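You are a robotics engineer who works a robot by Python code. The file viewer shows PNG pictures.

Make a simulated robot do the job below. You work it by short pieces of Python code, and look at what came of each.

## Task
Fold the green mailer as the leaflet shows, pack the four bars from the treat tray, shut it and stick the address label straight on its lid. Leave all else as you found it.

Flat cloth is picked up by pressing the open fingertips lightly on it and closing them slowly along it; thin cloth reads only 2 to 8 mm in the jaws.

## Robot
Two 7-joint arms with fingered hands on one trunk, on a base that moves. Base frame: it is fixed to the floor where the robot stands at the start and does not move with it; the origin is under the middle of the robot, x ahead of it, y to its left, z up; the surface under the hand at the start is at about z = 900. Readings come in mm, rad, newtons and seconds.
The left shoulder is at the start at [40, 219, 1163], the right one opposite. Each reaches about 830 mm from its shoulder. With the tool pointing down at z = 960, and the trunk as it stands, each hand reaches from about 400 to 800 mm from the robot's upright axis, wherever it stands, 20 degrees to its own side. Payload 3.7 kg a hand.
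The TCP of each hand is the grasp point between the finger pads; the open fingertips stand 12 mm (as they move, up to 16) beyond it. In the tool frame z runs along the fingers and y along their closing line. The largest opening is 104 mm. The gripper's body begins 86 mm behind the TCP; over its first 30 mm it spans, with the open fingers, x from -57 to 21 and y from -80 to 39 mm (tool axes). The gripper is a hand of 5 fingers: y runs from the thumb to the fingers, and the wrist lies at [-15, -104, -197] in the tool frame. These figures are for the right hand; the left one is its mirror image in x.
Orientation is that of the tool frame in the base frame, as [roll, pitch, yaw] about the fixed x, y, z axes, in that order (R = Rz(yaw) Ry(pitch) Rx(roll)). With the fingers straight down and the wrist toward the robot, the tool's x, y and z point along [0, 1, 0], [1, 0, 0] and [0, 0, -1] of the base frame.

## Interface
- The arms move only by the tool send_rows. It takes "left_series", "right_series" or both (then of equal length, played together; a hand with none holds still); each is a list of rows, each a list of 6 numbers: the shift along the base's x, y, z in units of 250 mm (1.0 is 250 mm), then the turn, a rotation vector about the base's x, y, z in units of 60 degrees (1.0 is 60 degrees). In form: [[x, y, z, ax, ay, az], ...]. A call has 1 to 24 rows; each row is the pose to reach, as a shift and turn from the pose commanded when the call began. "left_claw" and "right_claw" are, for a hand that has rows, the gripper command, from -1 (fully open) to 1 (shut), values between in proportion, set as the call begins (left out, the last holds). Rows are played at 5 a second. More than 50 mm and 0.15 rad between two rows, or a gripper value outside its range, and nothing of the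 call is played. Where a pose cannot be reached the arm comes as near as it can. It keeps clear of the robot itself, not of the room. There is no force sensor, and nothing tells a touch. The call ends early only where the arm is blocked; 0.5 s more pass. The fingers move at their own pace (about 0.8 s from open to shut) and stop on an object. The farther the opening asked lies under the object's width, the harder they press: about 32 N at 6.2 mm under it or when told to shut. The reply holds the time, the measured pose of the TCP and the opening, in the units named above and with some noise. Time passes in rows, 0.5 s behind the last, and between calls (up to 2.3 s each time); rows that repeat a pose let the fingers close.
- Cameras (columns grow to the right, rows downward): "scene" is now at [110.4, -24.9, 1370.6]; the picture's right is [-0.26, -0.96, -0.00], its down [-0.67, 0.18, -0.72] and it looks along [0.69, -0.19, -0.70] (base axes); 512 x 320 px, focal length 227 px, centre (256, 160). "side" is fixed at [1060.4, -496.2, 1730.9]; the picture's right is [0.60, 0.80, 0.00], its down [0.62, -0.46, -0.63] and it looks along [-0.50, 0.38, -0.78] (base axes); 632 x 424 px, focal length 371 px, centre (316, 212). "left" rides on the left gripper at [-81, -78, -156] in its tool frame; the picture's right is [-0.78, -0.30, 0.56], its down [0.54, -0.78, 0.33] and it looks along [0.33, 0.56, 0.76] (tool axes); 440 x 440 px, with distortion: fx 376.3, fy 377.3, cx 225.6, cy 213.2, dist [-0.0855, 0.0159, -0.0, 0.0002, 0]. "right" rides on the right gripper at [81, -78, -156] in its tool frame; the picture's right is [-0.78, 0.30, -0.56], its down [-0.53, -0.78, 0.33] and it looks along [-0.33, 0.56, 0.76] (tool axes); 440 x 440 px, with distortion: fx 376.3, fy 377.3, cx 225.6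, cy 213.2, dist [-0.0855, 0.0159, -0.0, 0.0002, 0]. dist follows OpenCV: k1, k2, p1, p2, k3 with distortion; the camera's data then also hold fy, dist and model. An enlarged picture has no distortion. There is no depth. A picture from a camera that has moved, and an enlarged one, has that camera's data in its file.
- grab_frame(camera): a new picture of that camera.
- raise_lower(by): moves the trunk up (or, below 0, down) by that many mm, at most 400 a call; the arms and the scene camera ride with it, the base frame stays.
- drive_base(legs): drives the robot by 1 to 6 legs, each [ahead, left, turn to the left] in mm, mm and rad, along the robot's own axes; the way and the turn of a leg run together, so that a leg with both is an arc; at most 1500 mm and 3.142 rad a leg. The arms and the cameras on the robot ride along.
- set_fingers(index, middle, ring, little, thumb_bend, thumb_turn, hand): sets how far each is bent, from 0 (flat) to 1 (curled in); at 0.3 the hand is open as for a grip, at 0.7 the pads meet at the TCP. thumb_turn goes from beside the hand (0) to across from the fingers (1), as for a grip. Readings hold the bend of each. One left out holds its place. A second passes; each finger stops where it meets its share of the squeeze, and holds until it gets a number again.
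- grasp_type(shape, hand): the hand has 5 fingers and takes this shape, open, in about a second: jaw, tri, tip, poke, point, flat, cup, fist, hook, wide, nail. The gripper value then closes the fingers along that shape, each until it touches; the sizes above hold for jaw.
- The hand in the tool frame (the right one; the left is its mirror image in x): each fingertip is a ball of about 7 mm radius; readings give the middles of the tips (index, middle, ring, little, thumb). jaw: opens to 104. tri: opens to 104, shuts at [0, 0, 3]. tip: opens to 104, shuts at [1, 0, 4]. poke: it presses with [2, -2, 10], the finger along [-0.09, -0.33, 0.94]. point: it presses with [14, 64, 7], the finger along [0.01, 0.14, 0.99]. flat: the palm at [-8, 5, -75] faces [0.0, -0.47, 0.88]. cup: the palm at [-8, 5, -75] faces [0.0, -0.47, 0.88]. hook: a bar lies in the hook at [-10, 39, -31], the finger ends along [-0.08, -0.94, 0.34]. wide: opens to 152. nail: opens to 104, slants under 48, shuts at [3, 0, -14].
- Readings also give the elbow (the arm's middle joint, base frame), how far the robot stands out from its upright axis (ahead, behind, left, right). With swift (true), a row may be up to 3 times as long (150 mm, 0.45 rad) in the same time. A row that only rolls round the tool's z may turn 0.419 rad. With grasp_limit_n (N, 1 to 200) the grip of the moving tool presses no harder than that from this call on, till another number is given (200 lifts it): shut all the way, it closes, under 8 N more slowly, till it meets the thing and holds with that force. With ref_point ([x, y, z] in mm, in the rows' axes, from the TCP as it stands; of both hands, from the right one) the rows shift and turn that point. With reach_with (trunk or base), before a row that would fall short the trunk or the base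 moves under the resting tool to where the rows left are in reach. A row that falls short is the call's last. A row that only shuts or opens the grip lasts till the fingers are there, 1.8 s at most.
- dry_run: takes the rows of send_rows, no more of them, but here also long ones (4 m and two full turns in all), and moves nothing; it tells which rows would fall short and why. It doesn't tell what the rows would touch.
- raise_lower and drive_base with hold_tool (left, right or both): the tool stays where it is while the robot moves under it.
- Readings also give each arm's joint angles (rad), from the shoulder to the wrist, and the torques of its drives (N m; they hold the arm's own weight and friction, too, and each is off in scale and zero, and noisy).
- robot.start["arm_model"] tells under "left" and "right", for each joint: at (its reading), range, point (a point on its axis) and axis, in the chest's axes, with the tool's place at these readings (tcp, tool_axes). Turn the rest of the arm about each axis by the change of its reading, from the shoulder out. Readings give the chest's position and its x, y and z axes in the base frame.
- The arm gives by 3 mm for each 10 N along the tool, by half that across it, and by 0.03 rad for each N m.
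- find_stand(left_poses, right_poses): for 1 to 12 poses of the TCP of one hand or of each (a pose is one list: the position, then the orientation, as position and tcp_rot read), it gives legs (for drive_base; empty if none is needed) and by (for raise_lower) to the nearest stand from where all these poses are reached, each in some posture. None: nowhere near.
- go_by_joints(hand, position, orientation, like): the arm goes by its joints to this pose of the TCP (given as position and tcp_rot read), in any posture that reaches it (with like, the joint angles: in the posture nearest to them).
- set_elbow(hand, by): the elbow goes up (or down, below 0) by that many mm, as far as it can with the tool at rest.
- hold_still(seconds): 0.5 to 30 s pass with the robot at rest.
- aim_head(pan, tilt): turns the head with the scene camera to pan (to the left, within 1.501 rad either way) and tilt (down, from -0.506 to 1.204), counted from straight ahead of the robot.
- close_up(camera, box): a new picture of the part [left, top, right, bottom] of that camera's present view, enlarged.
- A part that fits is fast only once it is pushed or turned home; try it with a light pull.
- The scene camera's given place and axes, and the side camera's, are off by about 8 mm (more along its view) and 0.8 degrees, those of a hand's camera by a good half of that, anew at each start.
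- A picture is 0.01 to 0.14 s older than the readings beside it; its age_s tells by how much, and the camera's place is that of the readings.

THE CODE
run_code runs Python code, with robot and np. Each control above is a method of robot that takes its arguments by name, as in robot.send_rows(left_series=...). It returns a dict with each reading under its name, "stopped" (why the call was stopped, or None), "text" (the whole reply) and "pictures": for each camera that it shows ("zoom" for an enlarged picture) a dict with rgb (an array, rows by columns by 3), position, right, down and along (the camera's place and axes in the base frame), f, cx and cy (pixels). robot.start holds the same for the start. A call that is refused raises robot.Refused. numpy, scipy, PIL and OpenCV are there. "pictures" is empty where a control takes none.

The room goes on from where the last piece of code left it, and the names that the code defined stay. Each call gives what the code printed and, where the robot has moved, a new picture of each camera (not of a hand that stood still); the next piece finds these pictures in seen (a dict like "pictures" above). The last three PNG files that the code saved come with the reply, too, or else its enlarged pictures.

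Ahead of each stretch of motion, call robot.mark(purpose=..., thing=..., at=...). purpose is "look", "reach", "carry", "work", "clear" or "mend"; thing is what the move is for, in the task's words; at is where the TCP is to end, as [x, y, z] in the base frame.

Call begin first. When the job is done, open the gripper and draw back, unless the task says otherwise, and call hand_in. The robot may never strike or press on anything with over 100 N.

Request:
begin()

```text
The code runs in /workdir/runs/start0.
time_s: 0.0
left_position: [575.6, 103.2, 1146.0]
left_tcp_rot: [-3.139, 0.001, 1.573]
left_grip_width: 103.6
left_shape: jaw
left_bend: [0.3, 0.3, 0.3, 0.3, 0.3, 0.97]
left_fingertips: [[-6.0, 58.0, 2.0], [11.0, 59.3, 3.6], [28.5, 59.8, 1.1], [42.7, 57.6, -18.6], [0.2, -58.8, 1.8]]
left_joint angles: [1.511, 0.332, -0.838, 1.489, 0.834, -1.876, 0.784]
left_joint torques: [16.13, 1.33, 4.99, -1.94, -0.75, 0.28, 0.18]
left_elbow: [345.0, 308.4, 1158.9]
right_position: [508.0, -281.6, 1193.4]
right_tcp_rot: [-3.139, 0.001, 1.57]
right_grip_width: 103.6
right_shape: jaw
right_bend: [0.3, 0.3, 0.3, 0.3, 0.3, 0.97]
right_fingertips: [[6.0, 57.8, 3.4], [-11.4, 58.5, 4.3], [-27.3, 59.5, -0.4], [-42.5, 56.5, -18.3], [-0.6, -59.0, 1.9]]
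right_joint angles: [1.62, 0.859, -0.827, 1.695, -1.929, 1.864, -2.503]
right_joint torques: [11.89, 0.25, 5.28, 0.13, -0.44, -0.55, 0.07]
right_elbow: [258.7, -451.2, 1189.3]
trunk travel left (down, up): [-400.0, 71.0]
robot x, y, heading: [2.4, 2.6, 0.004]
stands out: [652.0, 343.0, 385.0, 530.0]
chest position: [2.6, -2.2, 1161.4]
chest axes: [[1.0, 0.0, -0.0028], [0.0, 1.0, 0.0009], [0.0028, -0.0009, 1.0]]
head pan, tilt: [-0.267, 0.766]
at 0 s; pictures: scene, right, left, side
```

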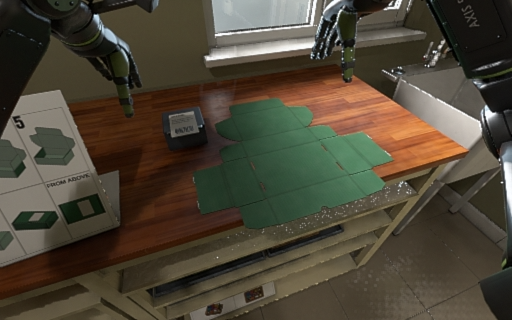

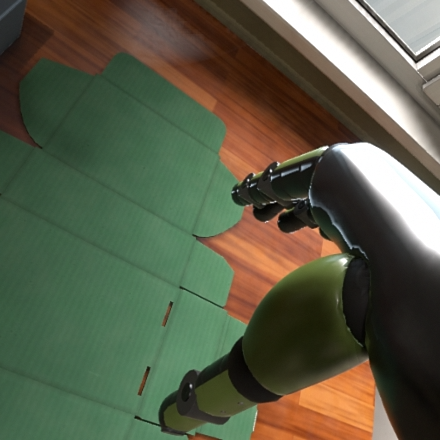

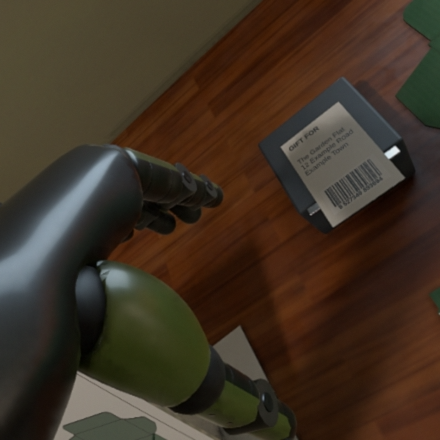

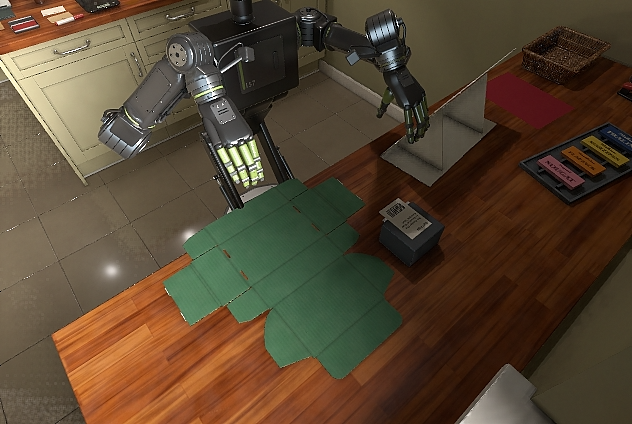

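```python
print(robot.start.keys())
print(robot.start['arm_model'])
from PIL import Image
def save(p,name):
    Image.fromarray(np.asarray(p['rgb']).astype(np.uint8)).save(name)
r=robot.close_up(camera='scene',box=[0,80,140,280])
print(r['text'])
print({k:(v if k!='rgb' else v.shape) for k,v in r['pictures']['zoom'].items()})
r=robot.close_up(camera='scene',box=[180,85,400,235])
r=robot.close_up(camera='side',box=[150,160,420,400])
```

```text
dict_keys(['stopped', 'text', 'time_s', 'left_position', 'left_tcp_rot', 'left_grip_width', 'left_shape', 'left_bend', 'left_fingertips', 'left_joint angles', 'left_joint torques', 'left_elbow', 'right_position', 'right_tcp_rot', 'right_grip_width', 'right_shape', 'right_bend', 'right_fingertips', 'right_joint angles', 'right_joint torques', 'right_elbow', 'trunk travel left (down, up)', 'robot x, y, heading', 'stands out', 'chest position', 'chest axes', 'head pan, tilt', 'pictures', 'arm_model'])
{'left': {'at': [1.51111, 0.33231, -0.83706, 1.48859, 0.83462, -1.8764, 0.78435], 'range': [[-1.15192, 2.96706], [-0.40143, 2.56563], [-2.56563, 2.56563], [0.03491, 2.51327], [-2.86234, 2.86234], [-2.00713, 2.00713], [-3.00197, 3.00197]], 'point': [[36.8, 151.7, 0.6], [36.8, 220.2, 0.5], [126.6, 251.3, -4.7], [341.7, 309.6, -3.6], [393.5, 254.3, 55.1], [464.4, 120.4, 184.3], [497.7, 120.4, 140.5]], 'axis': [[0.0, -1.0, 0.0009], [0.0569, 0.0009, 0.9984], [-0.9438, -0.3261, 0.0541], [0.1758, -0.6338, -0.7533], [-0.3564, 0.6723, -0.6488], [-0.562, -0.709, -0.426], [-0.6046, 0.0006, 0.7965]], 'slides': [False, False, False, False, False, False, False], 'tcp': [569.6, 105.2, -12.6], 'tool_axes': [[-0.001, 1.0, -0.0016], [1.0, 0.001, 0.0035], [0.0035, -0.0016, -1.0]]}, 'right': {'at': [1.61984, 0.85853, -0.82694, 1.69454, -1.92859, 1.86454, -2.50298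], 'range': [[-1.15192, 2.96706], [-0.40143, 2.56563], [-2.56563, 2.56563], [0.03491, 2.51327], [-2.86234, 2.86234], [-2.00713, 2.00713], [-3.00197, 3.00197]], 'point': [[36.8, -149.5, 0.8], [36.8, -218.0, 0.9], [98.9, -290.1, 4.2], [254.2, -448.5, 26.0], [309.4, -408.8, 93.5], [396.3, -295.0, 231.9], [429.6, -295.1, 188.1]], 'axis': [[0.0, -1.0, 0.0009], [0.0518, -0.0009, -0.9987], [0.6527, -0.7568, 0.0346], [-0.55, -0.4419, 0.7087], [0.4365, 0.5714, 0.695], [-0.4744, 0.8025, -0.3618], [0.6053, -0.001, -0.796]], 'slides': [False, False, False, False, False, False, False], 'tcp': [501.6, -280.3, 35.1], 'tool_axes': [[0.0, 1.0, -0.0012], [1.0, 0.0, 0.0044], [0.0044, -0.0012, -1.0]]}}
1.60 times; it has an f, cx and cy of its own
{'position': array([ 110.4,  -24.9, 1370.6]), 'right': array([-2.633e-01, -9.647e-01, -2.000e-04]), 'down': array([-0.6707,  0.1832, -0.7187]), 'along': array([ 0.6934, -0.1891, -0.6953]), 'f': 363.0, 'cx': 409.6, 'cy': 128.0, 'age_s': 0.103, 'rgb': (320, 512, 3)}
at 0 s; pictures: 002_zoom.png, 003_zoom.png, 004_zoom.png
```

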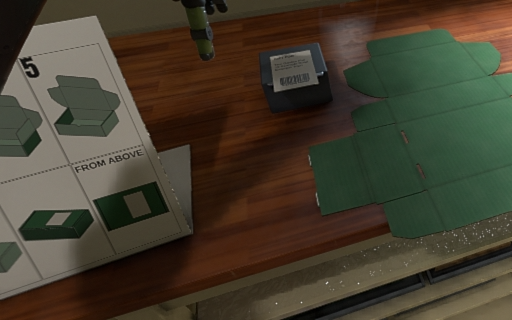

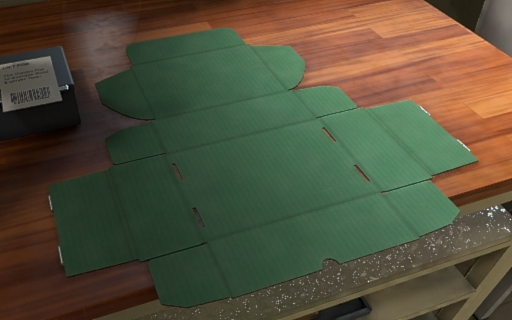

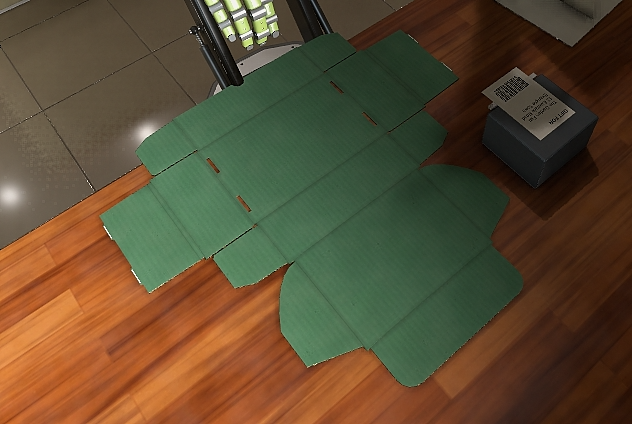

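```python
robot.mark(purpose='look',thing='leaflet',at=[575.6,103.2,1146.0])
r=robot.aim_head(pan=0.75,tilt=0.65)
print(r['text'])
```

```text
time_s: 1.7
left_position: [575.7, 103.5, 1145.9]
left_tcp_rot: [-3.137, -0.001, 1.573]
left_grip_width: 103.6
left_shape: jaw
left_bend: [0.3, 0.3, 0.3, 0.3, 0.3, 0.97]
left_fingertips: [[-6.0, 58.0, 2.0], [11.0, 59.3, 3.6], [28.5, 59.8, 1.1], [42.7, 57.6, -18.6], [0.2, -58.8, 1.8]]
left_joint angles: [1.511, 0.332, -0.838, 1.487, 0.834, -1.876, 0.784]
left_joint torques: [16.12, 1.0, 4.98, -1.93, -0.76, 0.3, 0.18]
left_elbow: [345.0, 308.4, 1158.9]
right_position: [508.0, -281.3, 1193.7]
right_tcp_rot: [-3.139, -0.001, 1.57]
right_grip_width: 103.6
right_shape: jaw
right_bend: [0.3, 0.3, 0.3, 0.3, 0.3, 0.97]
right_fingertips: [[6.0, 57.8, 3.4], [-11.4, 58.5, 4.3], [-27.3, 59.5, -0.4], [-42.5, 56.5, -18.3], [-0.6, -59.0, 1.9]]
right_joint angles: [1.621, 0.857, -0.827, 1.693, -1.927, 1.866, -2.503]
right_joint torques: [12.32, -0.12, 5.09, 0.35, -0.45, -0.55, 0.13]
right_elbow: [256.8, -450.0, 1184.9]
trunk travel left (down, up): [-400.0, 71.0]
robot x, y, heading: [2.4, 2.6, 0.004]
stands out: [652.0, 343.0, 385.0, 529.0]
chest position: [2.6, -2.1, 1161.4]
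chest axes: [[1.0, 0.0, -0.0028], [0.0, 1.0, 0.0009], [0.0028, -0.0009, 1.0]]
head pan, tilt: [0.75, 0.649]
at 2 s; pictures: scene, side
```

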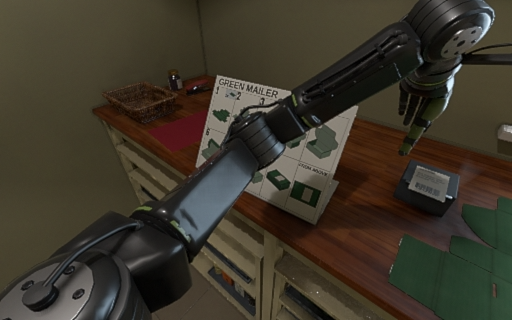

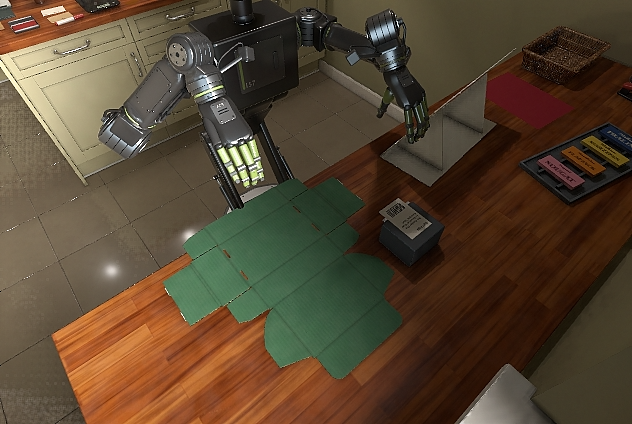

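```python
r=robot.close_up(camera='scene',box=[185,70,365,230])
r=robot.close_up(camera='side',box=[500,100,632,220])
r=robot.close_up(camera='left',box=[0,300,260,440])
```

```text
at 2 s; pictures: 007_zoom.png, 008_zoom.png, 009_zoom.png
```

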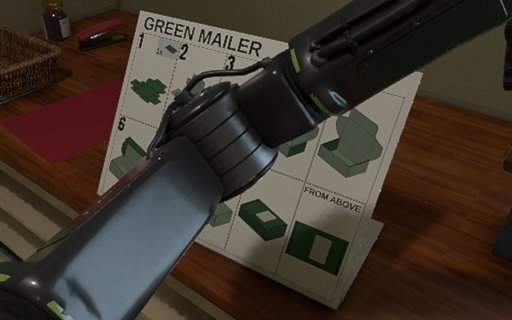

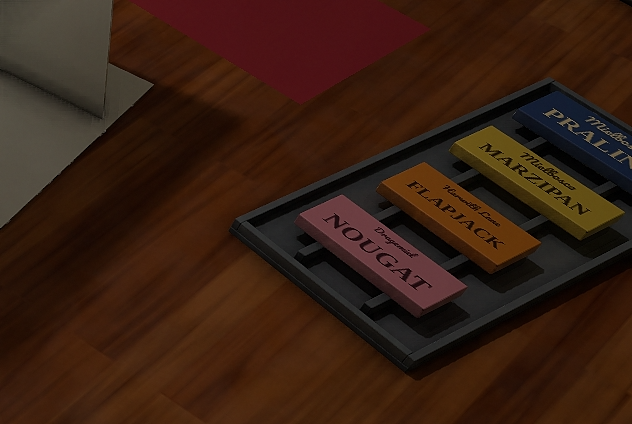

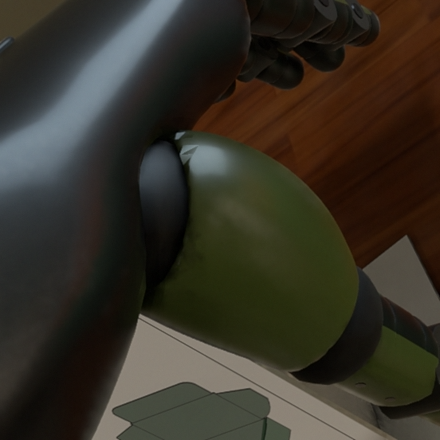

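```python
import os, json, cv2
print(os.listdir('.'))
im=Image.open('003_zoom.png'); print(im.info)
P={}
def zoom(cam,box,key=None):
    r=robot.close_up(camera=cam,box=box)
    p=r['pictures']['zoom']
    if key: P[key]=p
    return p
for k,v in robot.start['pictures'].items():
    P['s_'+k]=v
    print(k,{a:(b if a!='rgb' else b.shape) for a,b in v.items()})
a=zoom('side',[155,215,305,330],'sideA')
b=zoom('side',[245,165,385,265],'sideB')
c=zoom('side',[245,245,425,385],'sideC')
```

```text
['now.json', '.link', '.new', '.mark', '.shown', 'printed.txt', 'pics']
Traceback (most recent call last):
  File "code4", line 3, in <module>
    im=Image.open('003_zoom.png'); print(im.info)
FileNotFoundError: [Errno 2] No such file or directory: '003_zoom.png'
at 2 s; pictures: none, as the robot has not moved
```

```python
P={}
def zoom(cam,box,key=None):
    r=robot.close_up(camera=cam,box=box)
    p=r['pictures']['zoom']
    if key: P[key]=p
    return p
for k,v in robot.start['pictures'].items():
    P['s_'+k]=v
    print(k,{a:(b if a!='rgb' else b.shape) for a,b in v.items()})
a=zoom('side',[155,215,305,330],'sideA')
b=zoom('side',[245,165,385,265],'sideB')
c=zoom('side',[245,245,425,385],'sideC')
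print(os.listdir('pics'))
```

```text
scene {'position': array([ 110.4,  -24.9, 1370.6]), 'right': array([-2.633e-01, -9.647e-01, -2.000e-04]), 'down': array([-0.6707,  0.1832, -0.7187]), 'along': array([ 0.6934, -0.1891, -0.6953]), 'f': 226.9, 'cx': 256.0, 'cy': 160.0, 'age_s': 0.103, 'rgb': (320, 512, 3)}
right {'position': array([ 431. , -200.9, 1349.7]), 'right': array([ 0.2961, -0.7762,  0.5566]), 'down': array([-0.7771, -0.5346, -0.3321]), 'along': array([ 0.5553, -0.3342, -0.7615]), 'f': 376.3, 'cx': 225.6, 'cy': 213.2, 'fy': 377.3, 'dist': array([-0.0855,  0.0159, -0.    ,  0.0002,  0.    ]), 'model': 'radial', 'age_s': 0.11, 'rgb': (440, 440, 3)}
left {'position': array([ 499. ,   22. , 1302.8]), 'right': array([-0.2957, -0.775 , -0.5584]), 'down': array([-0.7778,  0.5347, -0.3304]), 'along': array([ 0.5547,  0.3366, -0.761 ]), 'f': 376.3, 'cx': 225.6, 'cy': 213.2, 'fy': 377.3, 'dist': array([-0.0855,  0.0159, -0.    ,  0.0002,  0.    ]), 'model': 'radial', 'age_s': 0.086, 'rgb': (440, 440, 3)}
side {'position': array([1060.4, -496.2, 1730.9]), 'right': array([0.598 , 0.8015, 0.    ]), 'down': array([ 0.6225, -0.4644, -0.6299]), 'along': array([-0.5049,  0.3767, -0.7766]), 'f': 371.3, 'cx': 316.0, 'cy': 212.0, 'age_s': 0.115, 'rgb': (424, 632, 3)}
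['011_zoom.png', '001_scene.png', '001_right.png', '007_zoom.json', '012_zoom.json', '004_zoom.png', '008_zoom.png', '000_scene.png', '003_zoom.json', '000_left.json', '006_scene.png', '001_right.json', '000_left.png', '006_left.json', '002_zoom.json', '000_scene.json', '012_zoom.png', '011_zoom.json', '007_zoom.png', '006_side.json', '001_side.png', '001_side.json', '010_zoom.json', '008_zoom.json', '009_zoom.png', '006_left.png', '000_right.png', '006_side.png', '001_left.png', '006_scene.json', '001_left.json', '006_right.json', '004_zoom.json', '000_side.json', '010_zoom.png', '006_right.png', '003_zoom.png', '009_zoom.json', '002_zoom.png', '001_scene.json', '000_right.json', '000_side.png']
at 2 s; pictures: 010_zoom.png, 011_zoom.png, 012_zoom.png
```

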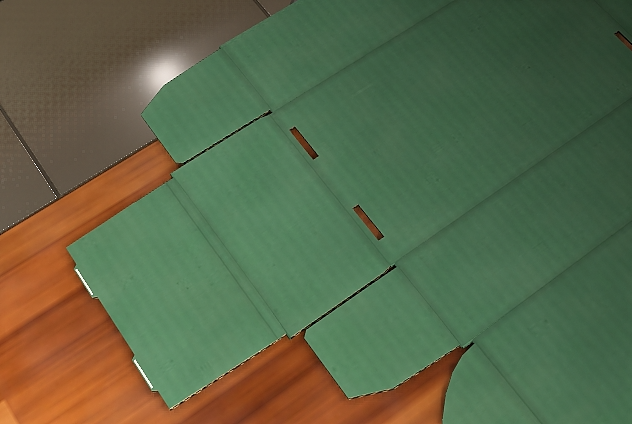

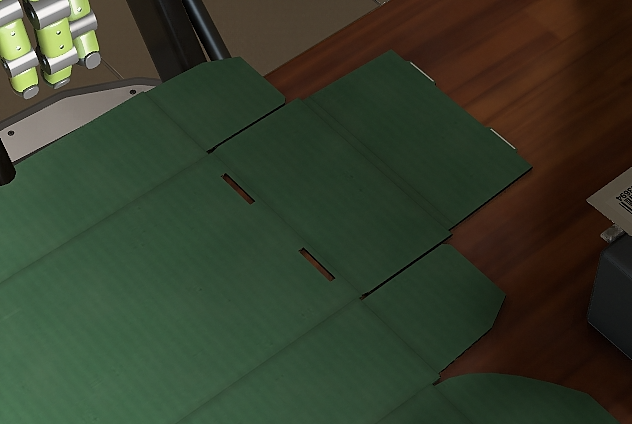

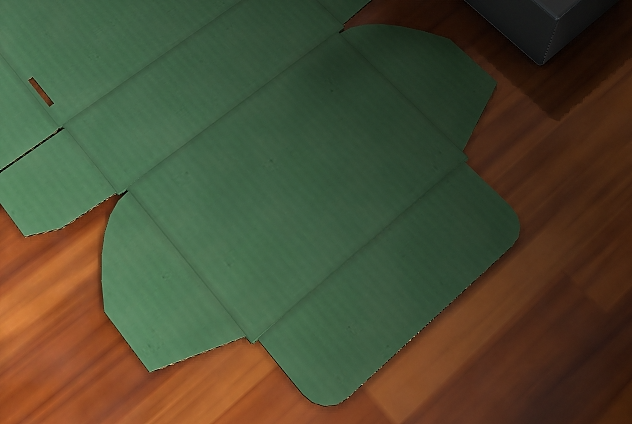

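```python
import cv2, json
from scipy.spatial.transform import Rotation as Rot
def load(n):
    d=json.load(open('pics/%s.json'%n)); d={k:(np.array(v) if isinstance(v,list) else v) for k,v in d.items()}
    d['rgb']=np.array(Image.open('pics/%s.png'%n).convert('RGB')); return d
def proj(p,X):
    X=np.asarray(X,float); d=X-np.array(p['position'])
    x=d@np.array(p['right']); y=d@np.array(p['down']); z=d@np.array(p['along'])
    x=x/z; y=y/z
    if 'dist' in p and p['dist'] is not None:
        k1,k2,p1,p2,k3=p['dist']; r2=x*x+y*y; s=1+k1*r2+k2*r2*r2+k3*r2**3
        x,y=x*s+2*p1*x*y+p2*(r2+2*x*x), y*s+p1*(r2+2*y*y)+2*p2*x*y
    return np.stack([p['f']*x+p['cx'],p.get('fy',p['f'])*y+p['cy']],-1)
def ray(p,u,v):
    x=(u-p['cx'])/p['f']; y=(v-p['cy'])/p.get('fy',p['f'])
    if 'dist' in p and p['dist'] is not None:
        k1,k2,p1,p2,k3=p['dist']; x0,y0=x,y
        for i in range(10):
            r2=x*x+y*y; s=1+k1*r2+k2*r2*r2
            x=(x0-2*p1*x*y-p2*(r2+2*x*x))/s; y=(y0-p1*(r2+2*y*y)-2*p2*x*y)/s
    d=x*np.array(p['right'])+y*np.array(p['down'])+np.array(p['along'])
    return np.array(p['position'],float),d/np.linalg.norm(d)
def hit(p,u,v,z=902):
    o,d=ray(p,u,v); return o+d*(z-o[2])/d[2]
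def tri(*obs):
    A=np.zeros((3,3)); b=np.zeros(3); rs=[ray(*o) for o in obs]
    for o,d in rs:
        M=np.eye(3)-np.outer(d,d); A+=M; b+=M@o
    X=np.linalg.solve(A,b)
    return X,[round(float(np.linalg.norm((np.eye(3)-np.outer(d,d))@(X-o))),1) for o,d in rs]
def ortho(p,x0,x1,y0,y1,z=902,s=1.5,grid=50,name=None,gain=1.0):
    # picture: up = +x, left = +y
    H=int((x1-x0)*s); W=int((y1-y0)*s)
    xs=x1-np.arange(H)/s; ys=y1-np.arange(W)/s
    X=np.stack([np.repeat(xs[:,None],W,1),np.repeat(ys[None,:],H,0),np.full((H,W),z)],-1)
    uv=proj(p,X).astype(np.float32)
    im=cv2.remap(np.asarray(p['rgb']).astype(np.uint8),uv[...,0]-0.5,uv[...,1]-0.5,cv2.INTER_CUBIC)
    im=np.clip(im*gain,0,255).astype(np.uint8)
    if grid:
        ov=im.copy()
        for x in np.arange(np.ceil(x0/grid)*grid,x1,grid):
            r=int((x1-x)*s); cv2.line(ov,(0,r),(W,r),(255,255,0),1)
        for y in np.arange(np.ceil(y0/grid)*grid,y1,grid):
            c=int((y1-y)*s); cv2.line(ov,(c,0),(c,H),(255,255,0),1)
        im=cv2.addWeighted(im,0.75,ov,0.25,0)
        for x in np.arange(np.ceil(x0/grid)*grid,x1,grid):
            cv2.putText(im,'%d'%x,(2,int((x1-x)*s)-2),0,0.4,(255,255,255),1)
        for y in np.arange(np.ceil(y0/grid)*grid,y1,grid):
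            cv2.putText(im,'%d'%y,(int((y1-y)*s)+2,12),0,0.4,(255,255,255),1)
    if name: Image.fromarray(im).save(name)
    return im
P['scz']=load('003_zoom'); P['siz']=load('004_zoom')
ortho(P['scz'],330,830,-450,200,name='o1.png',gain=1.4)
ortho(P['siz'],330,830,-450,200,name='o2.png',gain=1.4)
ortho(P['s_right'],330,830,-450,200,name='o3.png',gain=1.4);
```

```text
at 2 s; pictures: o1.png, o2.png, o3.png
```

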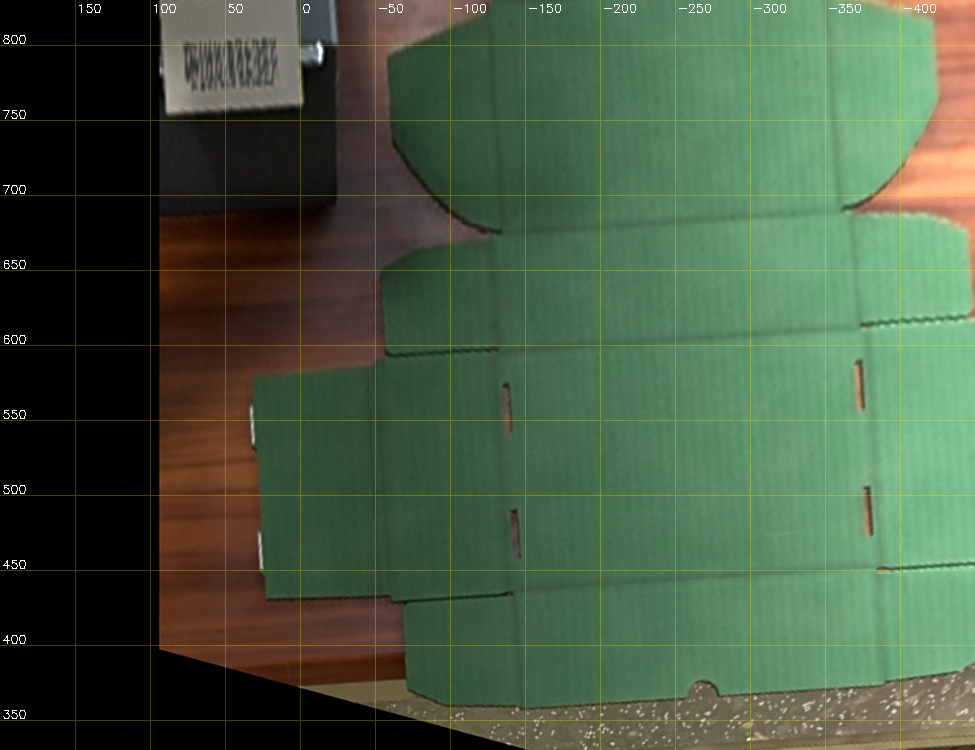

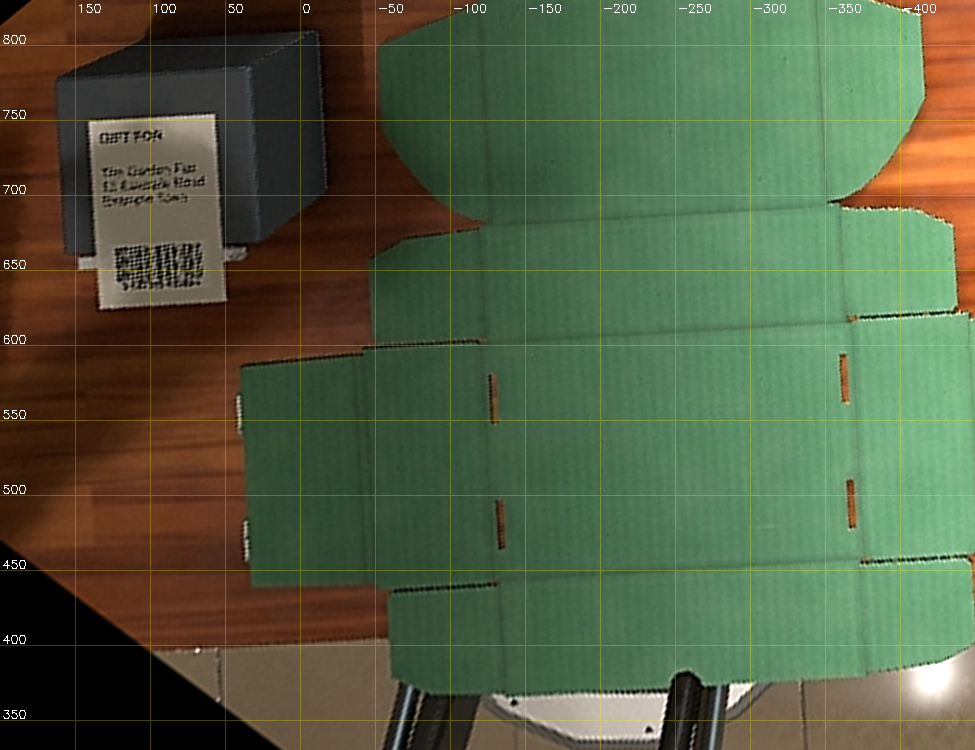

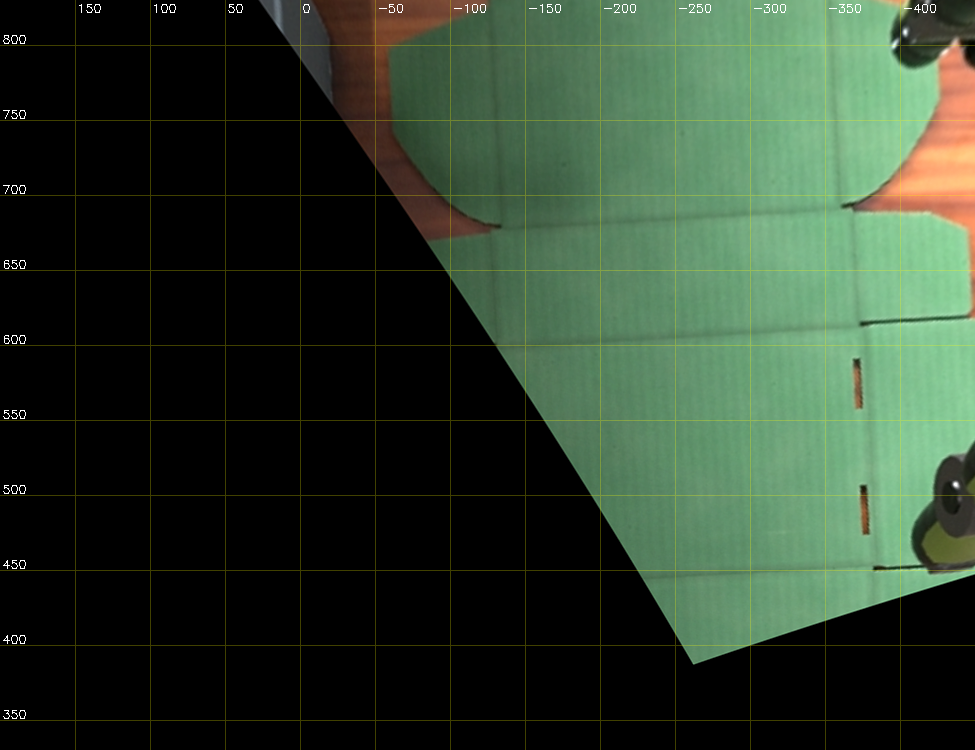

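```python
def orthoF(p,c,yaw,u0,u1,v0,v1,z=902,s=1.5,grid=20,name=None,gain=1.0):
    H=int((u1-u0)*s); W=int((v1-v0)*s)
    us=u1-np.arange(H)/s; vs=v1-np.arange(W)/s
    U=np.repeat(us[:,None],W,1); V=np.repeat(vs[None,:],H,0)
    X=np.stack([c[0]+U*np.cos(yaw)-V*np.sin(yaw),c[1]+U*np.sin(yaw)+V*np.cos(yaw),np.full((H,W),z)],-1)
    uv=proj(p,X).astype(np.float32)
    im=cv2.remap(np.asarray(p['rgb']).astype(np.uint8),uv[...,0]-0.5,uv[...,1]-0.5,cv2.INTER_CUBIC)
    im=np.clip(im*gain,0,255).astype(np.uint8)
    if grid:
        ov=im.copy()
        for x in np.arange(np.ceil(u0/grid)*grid,u1,grid):
            r=int(round((u1-x)*s)); cv2.line(ov,(0,r),(W,r),(255,255,0),1)
        for y in np.arange(np.ceil(v0/grid)*grid,v1,grid):
            cc=int(round((v1-y)*s)); cv2.line(ov,(cc,0),(cc,H),(255,255,0),1)
        im=cv2.addWeighted(im,0.85,ov,0.15,0)
        for x in np.arange(np.ceil(u0/grid)*grid,u1,grid):
            cv2.putText(im,'%d'%x,(2,int((u1-x)*s)+3),0,0.35,(255,255,255),1)
        for y in np.arange(np.ceil(v0/grid)*grid,v1,grid):
            cv2.putText(im,'%d'%y,(int((v1-y)*s)-10,12),0,0.33,(255,255,255),1)
    if name: Image.fromarray(im).save(name)
    return im
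orthoF(P['scz'],[524,-256],np.radians(3.7),-190,420,-320,320,s=1.8,name='o1.png',gain=1.4)
orthoF(P['siz'],[529,-247],np.radians(3.4),-190,420,-320,320,s=1.8,name='o2.png',gain=1.4)
orthoF(P['sideA'],[529,-247],np.radians(3.4),-180,180,-310,-60,s=3.5,name='o3.png',gain=1.3);
```

```text
at 2 s; pictures: o1.png, o2.png, o3.png
```

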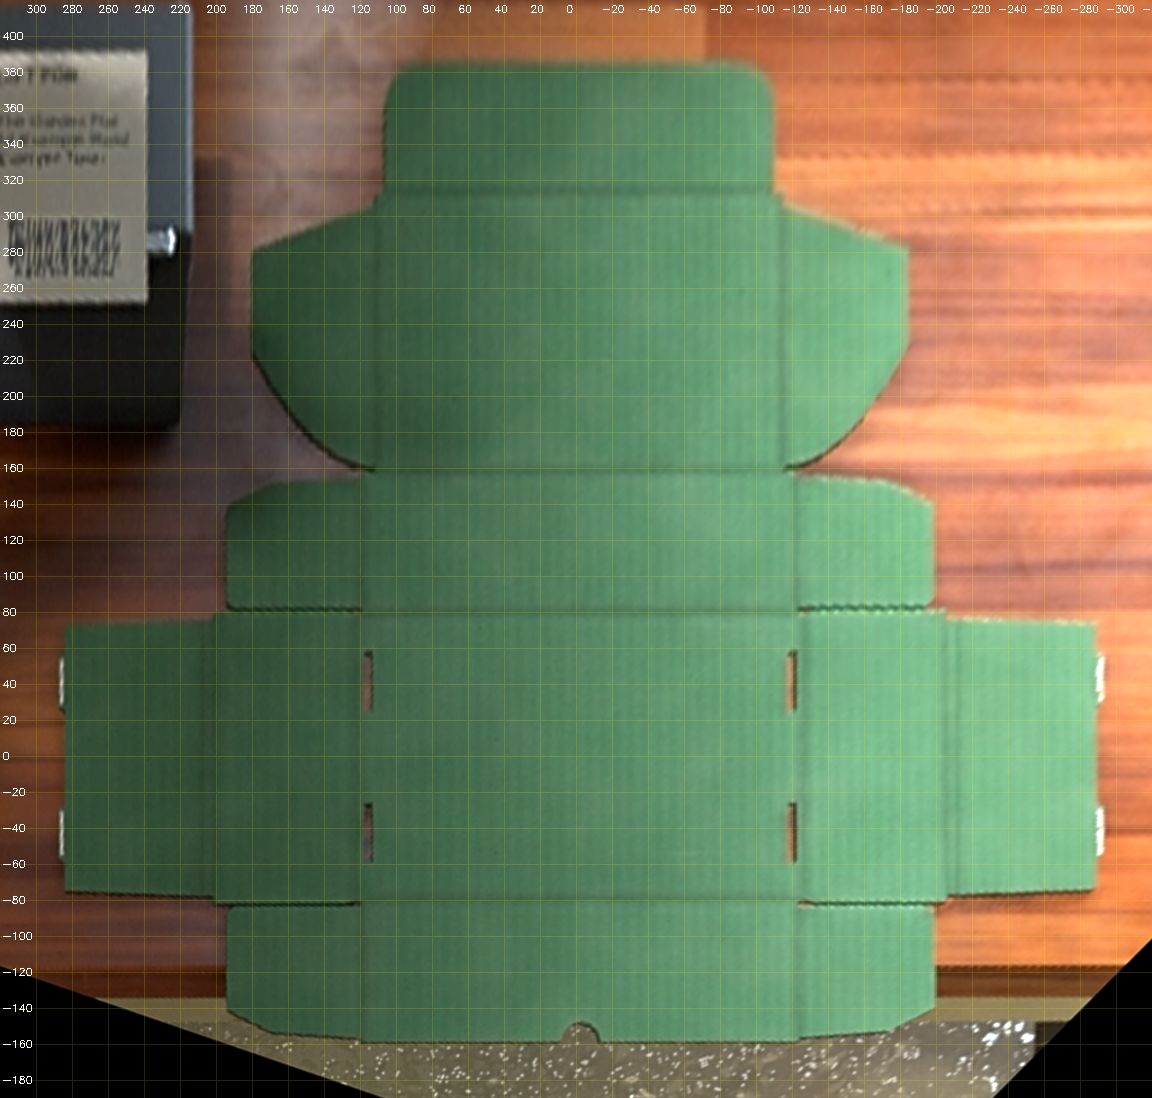

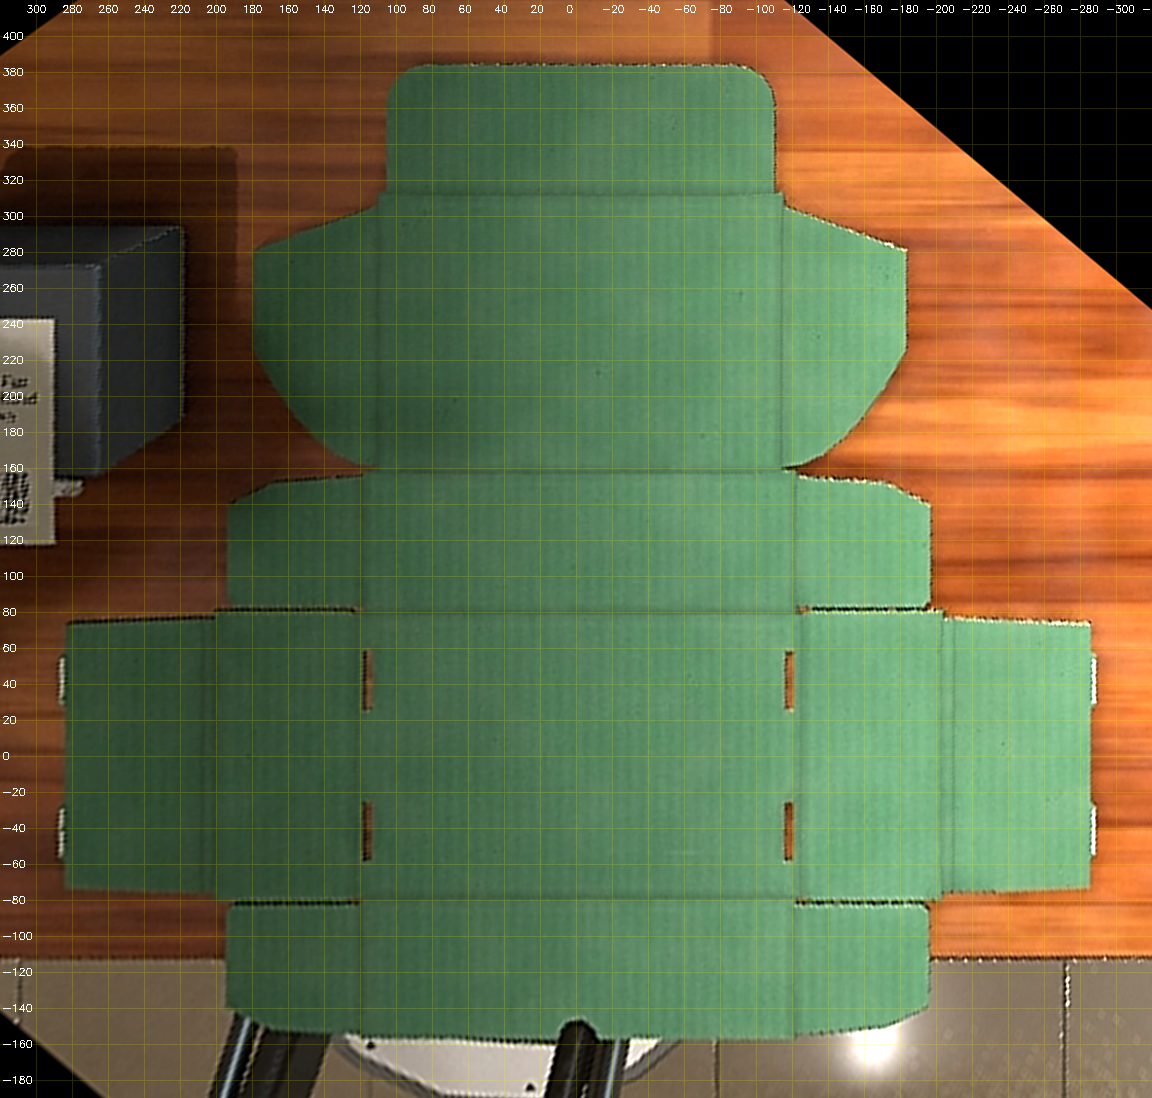

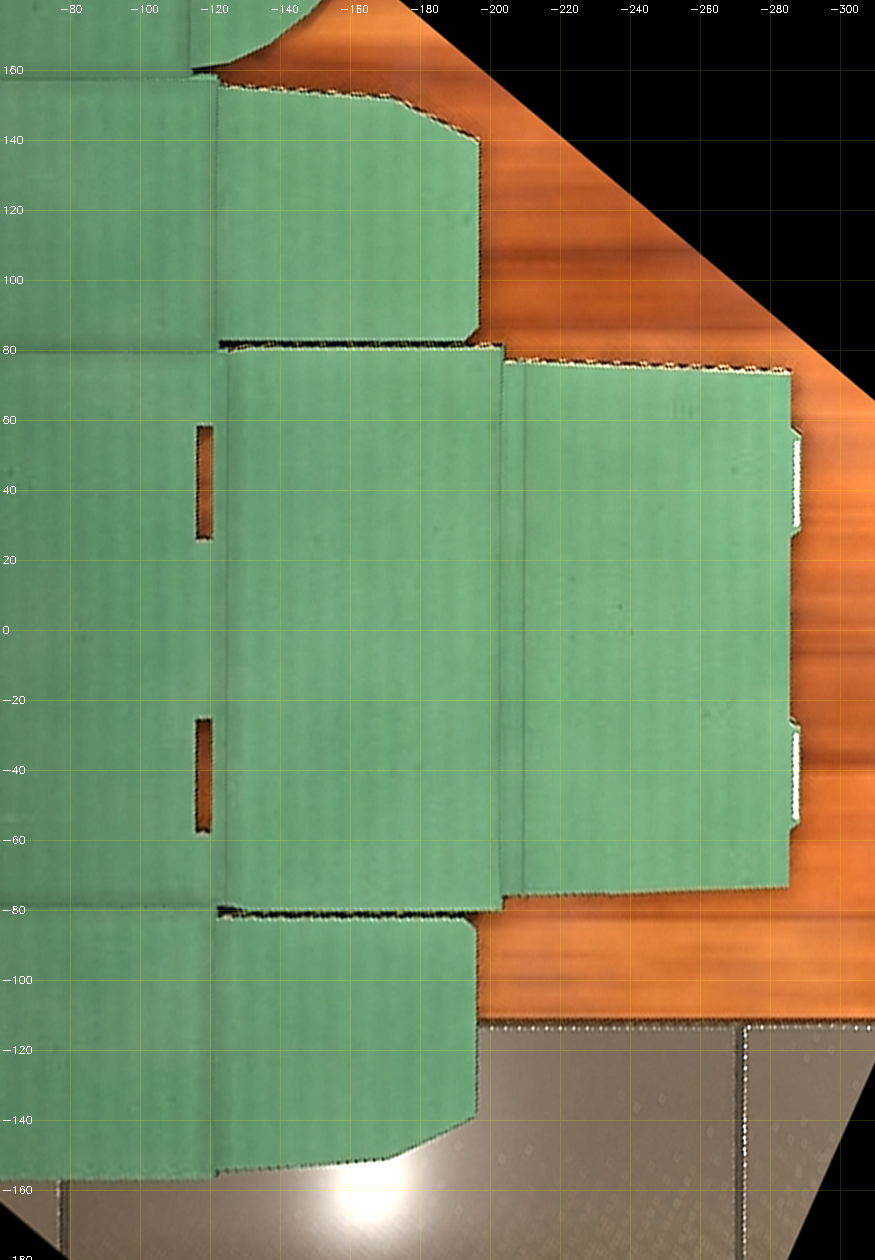

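```python
P['sc2']=load('006_scene'); s0=P['s_scene']; s2=P['sc2']; sd=P['s_side']
print('leaf TR',tri((s0,60,91),(s2,358,108)))
print('leaf BR',hit(s0,119,225,900),hit(s2,316,224,900))
print('leaf TL',tri((s2,218,76),(sd,518,48)))
print('table corner',hit(s0,470,152,900),hit(sd,52,335,900),hit(s0,335,65,900))
print('tray',[hit(sd,u,v,905).round() for u,v in [(520,162),(569,205),(609,123)]])
zoom('side',[220,140,280,190]);
zoom('scene',[385,85,460,165]);
zoom('right',[200,140,330,260]);
```

```text
leaf TR (array([ 559.46658732,  209.93399963, 1180.91152834]), [0.5, 0.5])
leaf BR [455.22547213 207.95845875 900.        ] [461.86686228 199.82214871 900.        ]
leaf TL (array([ 546.18066749,  654.31891126, 1162.42205782]), [4.6, 4.6])
table corner [ 439.54802357 -801.15639565  900.        ] [ 449.93981873 -788.85074228  900.        ] [1163.29172466 -742.72385921  900.        ]
tray [array([750., 554., 905.]), array([943., 510., 905.]), array([820., 983., 905.])]
at 2 s; pictures: 013_zoom.png, 014_zoom.png, 015_zoom.png
```

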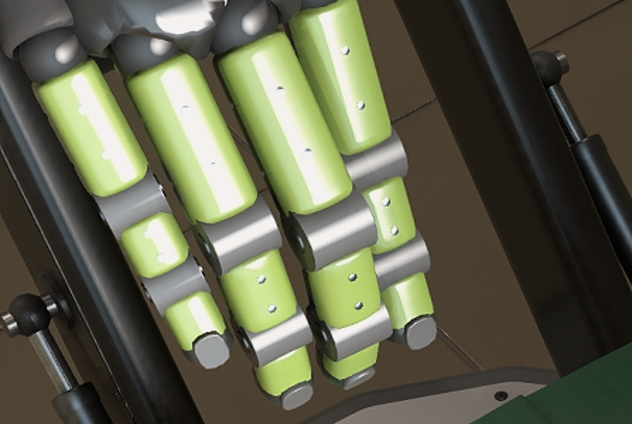

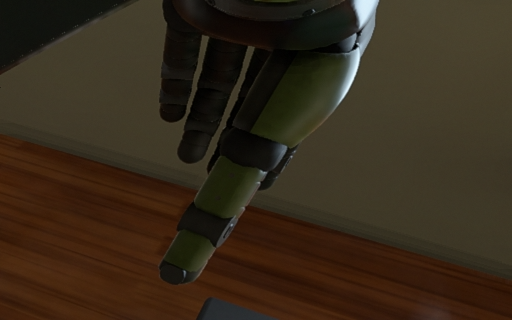

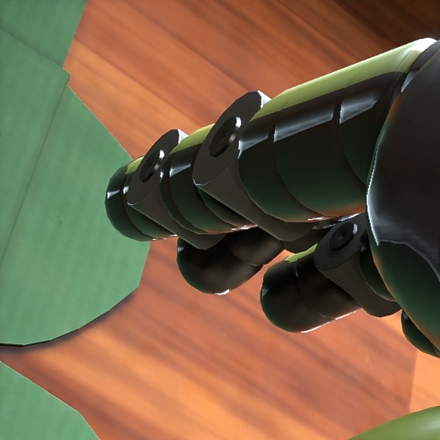

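```python
TR=np.array([559,210,1181.]);TL=np.array([531,650,1181.]);BR=np.array([458,204,902.]);BL=np.array([430,644,902.])
im=s2['rgb'].copy(); im=cv2.resize(im,None,fx=2,fy=2)
def toR(X,dx,dy,h):
    R=Rot.from_euler('z',-h).as_matrix(); return (X-np.array([dx,dy,0]))@R.T
for (dx,dy,h),col in [((0,0,0),(255,0,0)),((15,-290,0.06),(0,255,0))]:
    for a in np.linspace(0,1,6):
        pts=toR(np.array([TL*(1-a)+TR*a,BL*(1-a)+BR*a]),dx,dy,h); q=(proj(s2,pts)*2).astype(int); cv2.line(im,tuple(q[0]),tuple(q[1]),col,1)
    for a in [0,0.55,1]:
        pts=toR(np.array([TL*(1-a)+BL*a,TR*(1-a)+BR*a]),dx,dy,h); q=(proj(s2,pts)*2).astype(int); cv2.line(im,tuple(q[0]),tuple(q[1]),col,1)
Image.fromarray(im).save('o1.png')
```

```text
at 2 s; pictures: o1.png
```

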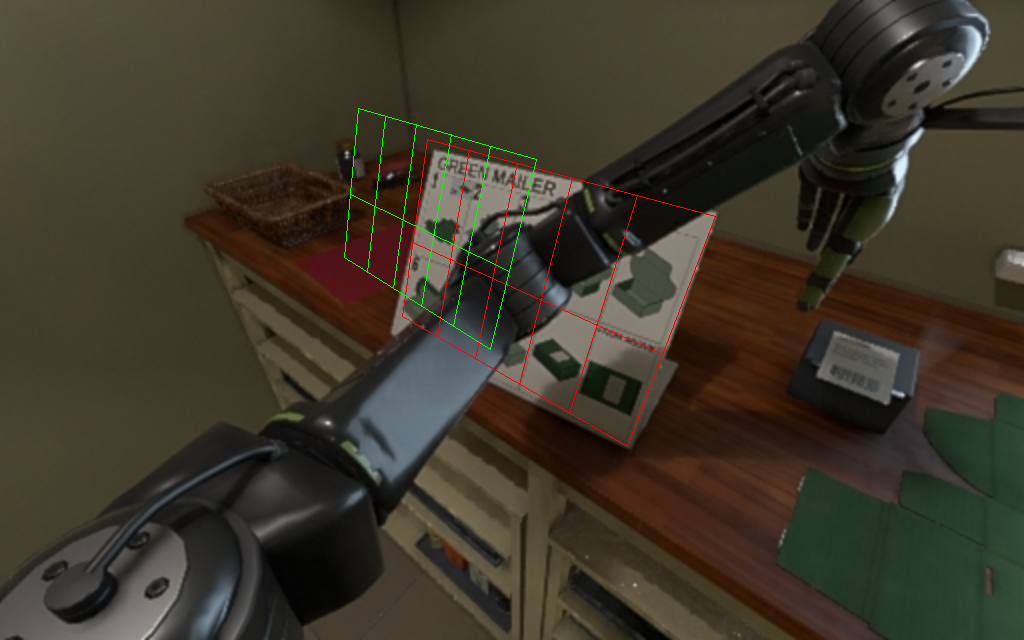

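```python
robot.mark(purpose='reach',thing='green mailer',at=[552,-157,1146])
r=robot.drive_base(legs=[[-27,-294,0.0606]])
for k in ['stopped','robot x, y, heading','left_position','right_position','chest position']: print(k,r[k])
p=zoom('scene',[165,50,285,180],'leaf')
```

```text
stopped None
robot x, y, heading [-14.3, -292.1, 0.065]
left_position [550.7, -153.2, 1146.2]
right_position [507.9, -543.7, 1194.4]
chest position [-13.4, -295.6, 1161.9]
at 4 s; pictures: scene, right, left, side, 017_zoom.png
```

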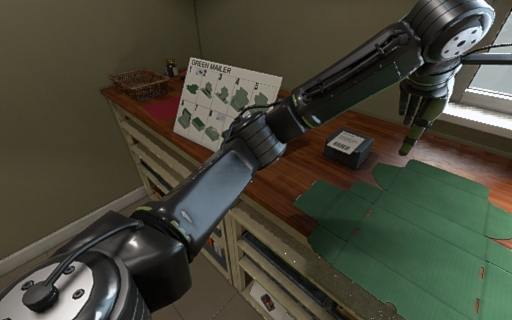

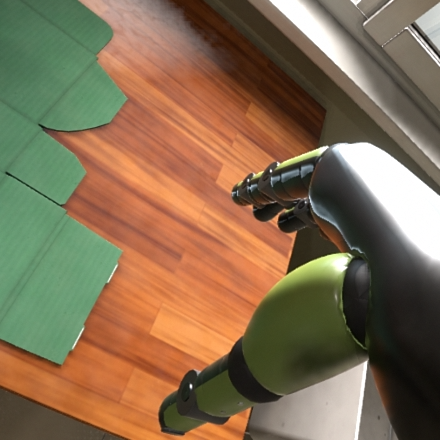

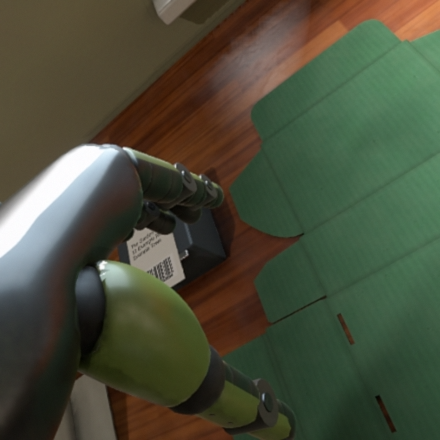

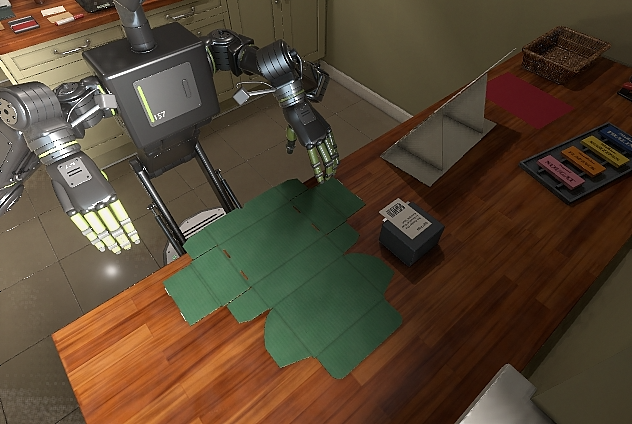

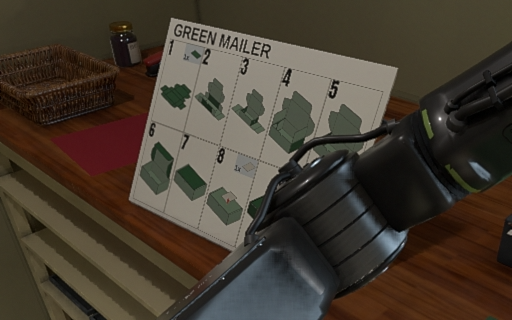

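```python
for k in seen: P['d_'+k]=seen[k]
pa=zoom('scene',[178,62,262,115],'leafA')
pb=zoom('scene',[170,95,254,148],'leafB')
def rect(p,name,gain=1.8,W=1500,H=1000):
    a,b=np.meshgrid(np.linspace(-0.05,1.05,W),np.linspace(-0.02,1.08,H))
    X=TL+(TR-TL)*a[...,None]+(BL-TL)*b[...,None]
    uv=proj(p,X).astype(np.float32)
    im=cv2.remap(np.asarray(p['rgb']).astype(np.uint8),uv[...,0]-0.5,uv[...,1]-0.5,cv2.INTER_CUBIC)
    im=np.clip(im*gain,0,255).astype(np.uint8); Image.fromarray(im).save(name)
rect(pa,'o1.png'); rect(pb,'o2.png'); rect(load('007_zoom'),'o3.png')
```

```text
at 4 s; pictures: o1.png, o2.png, o3.png
```

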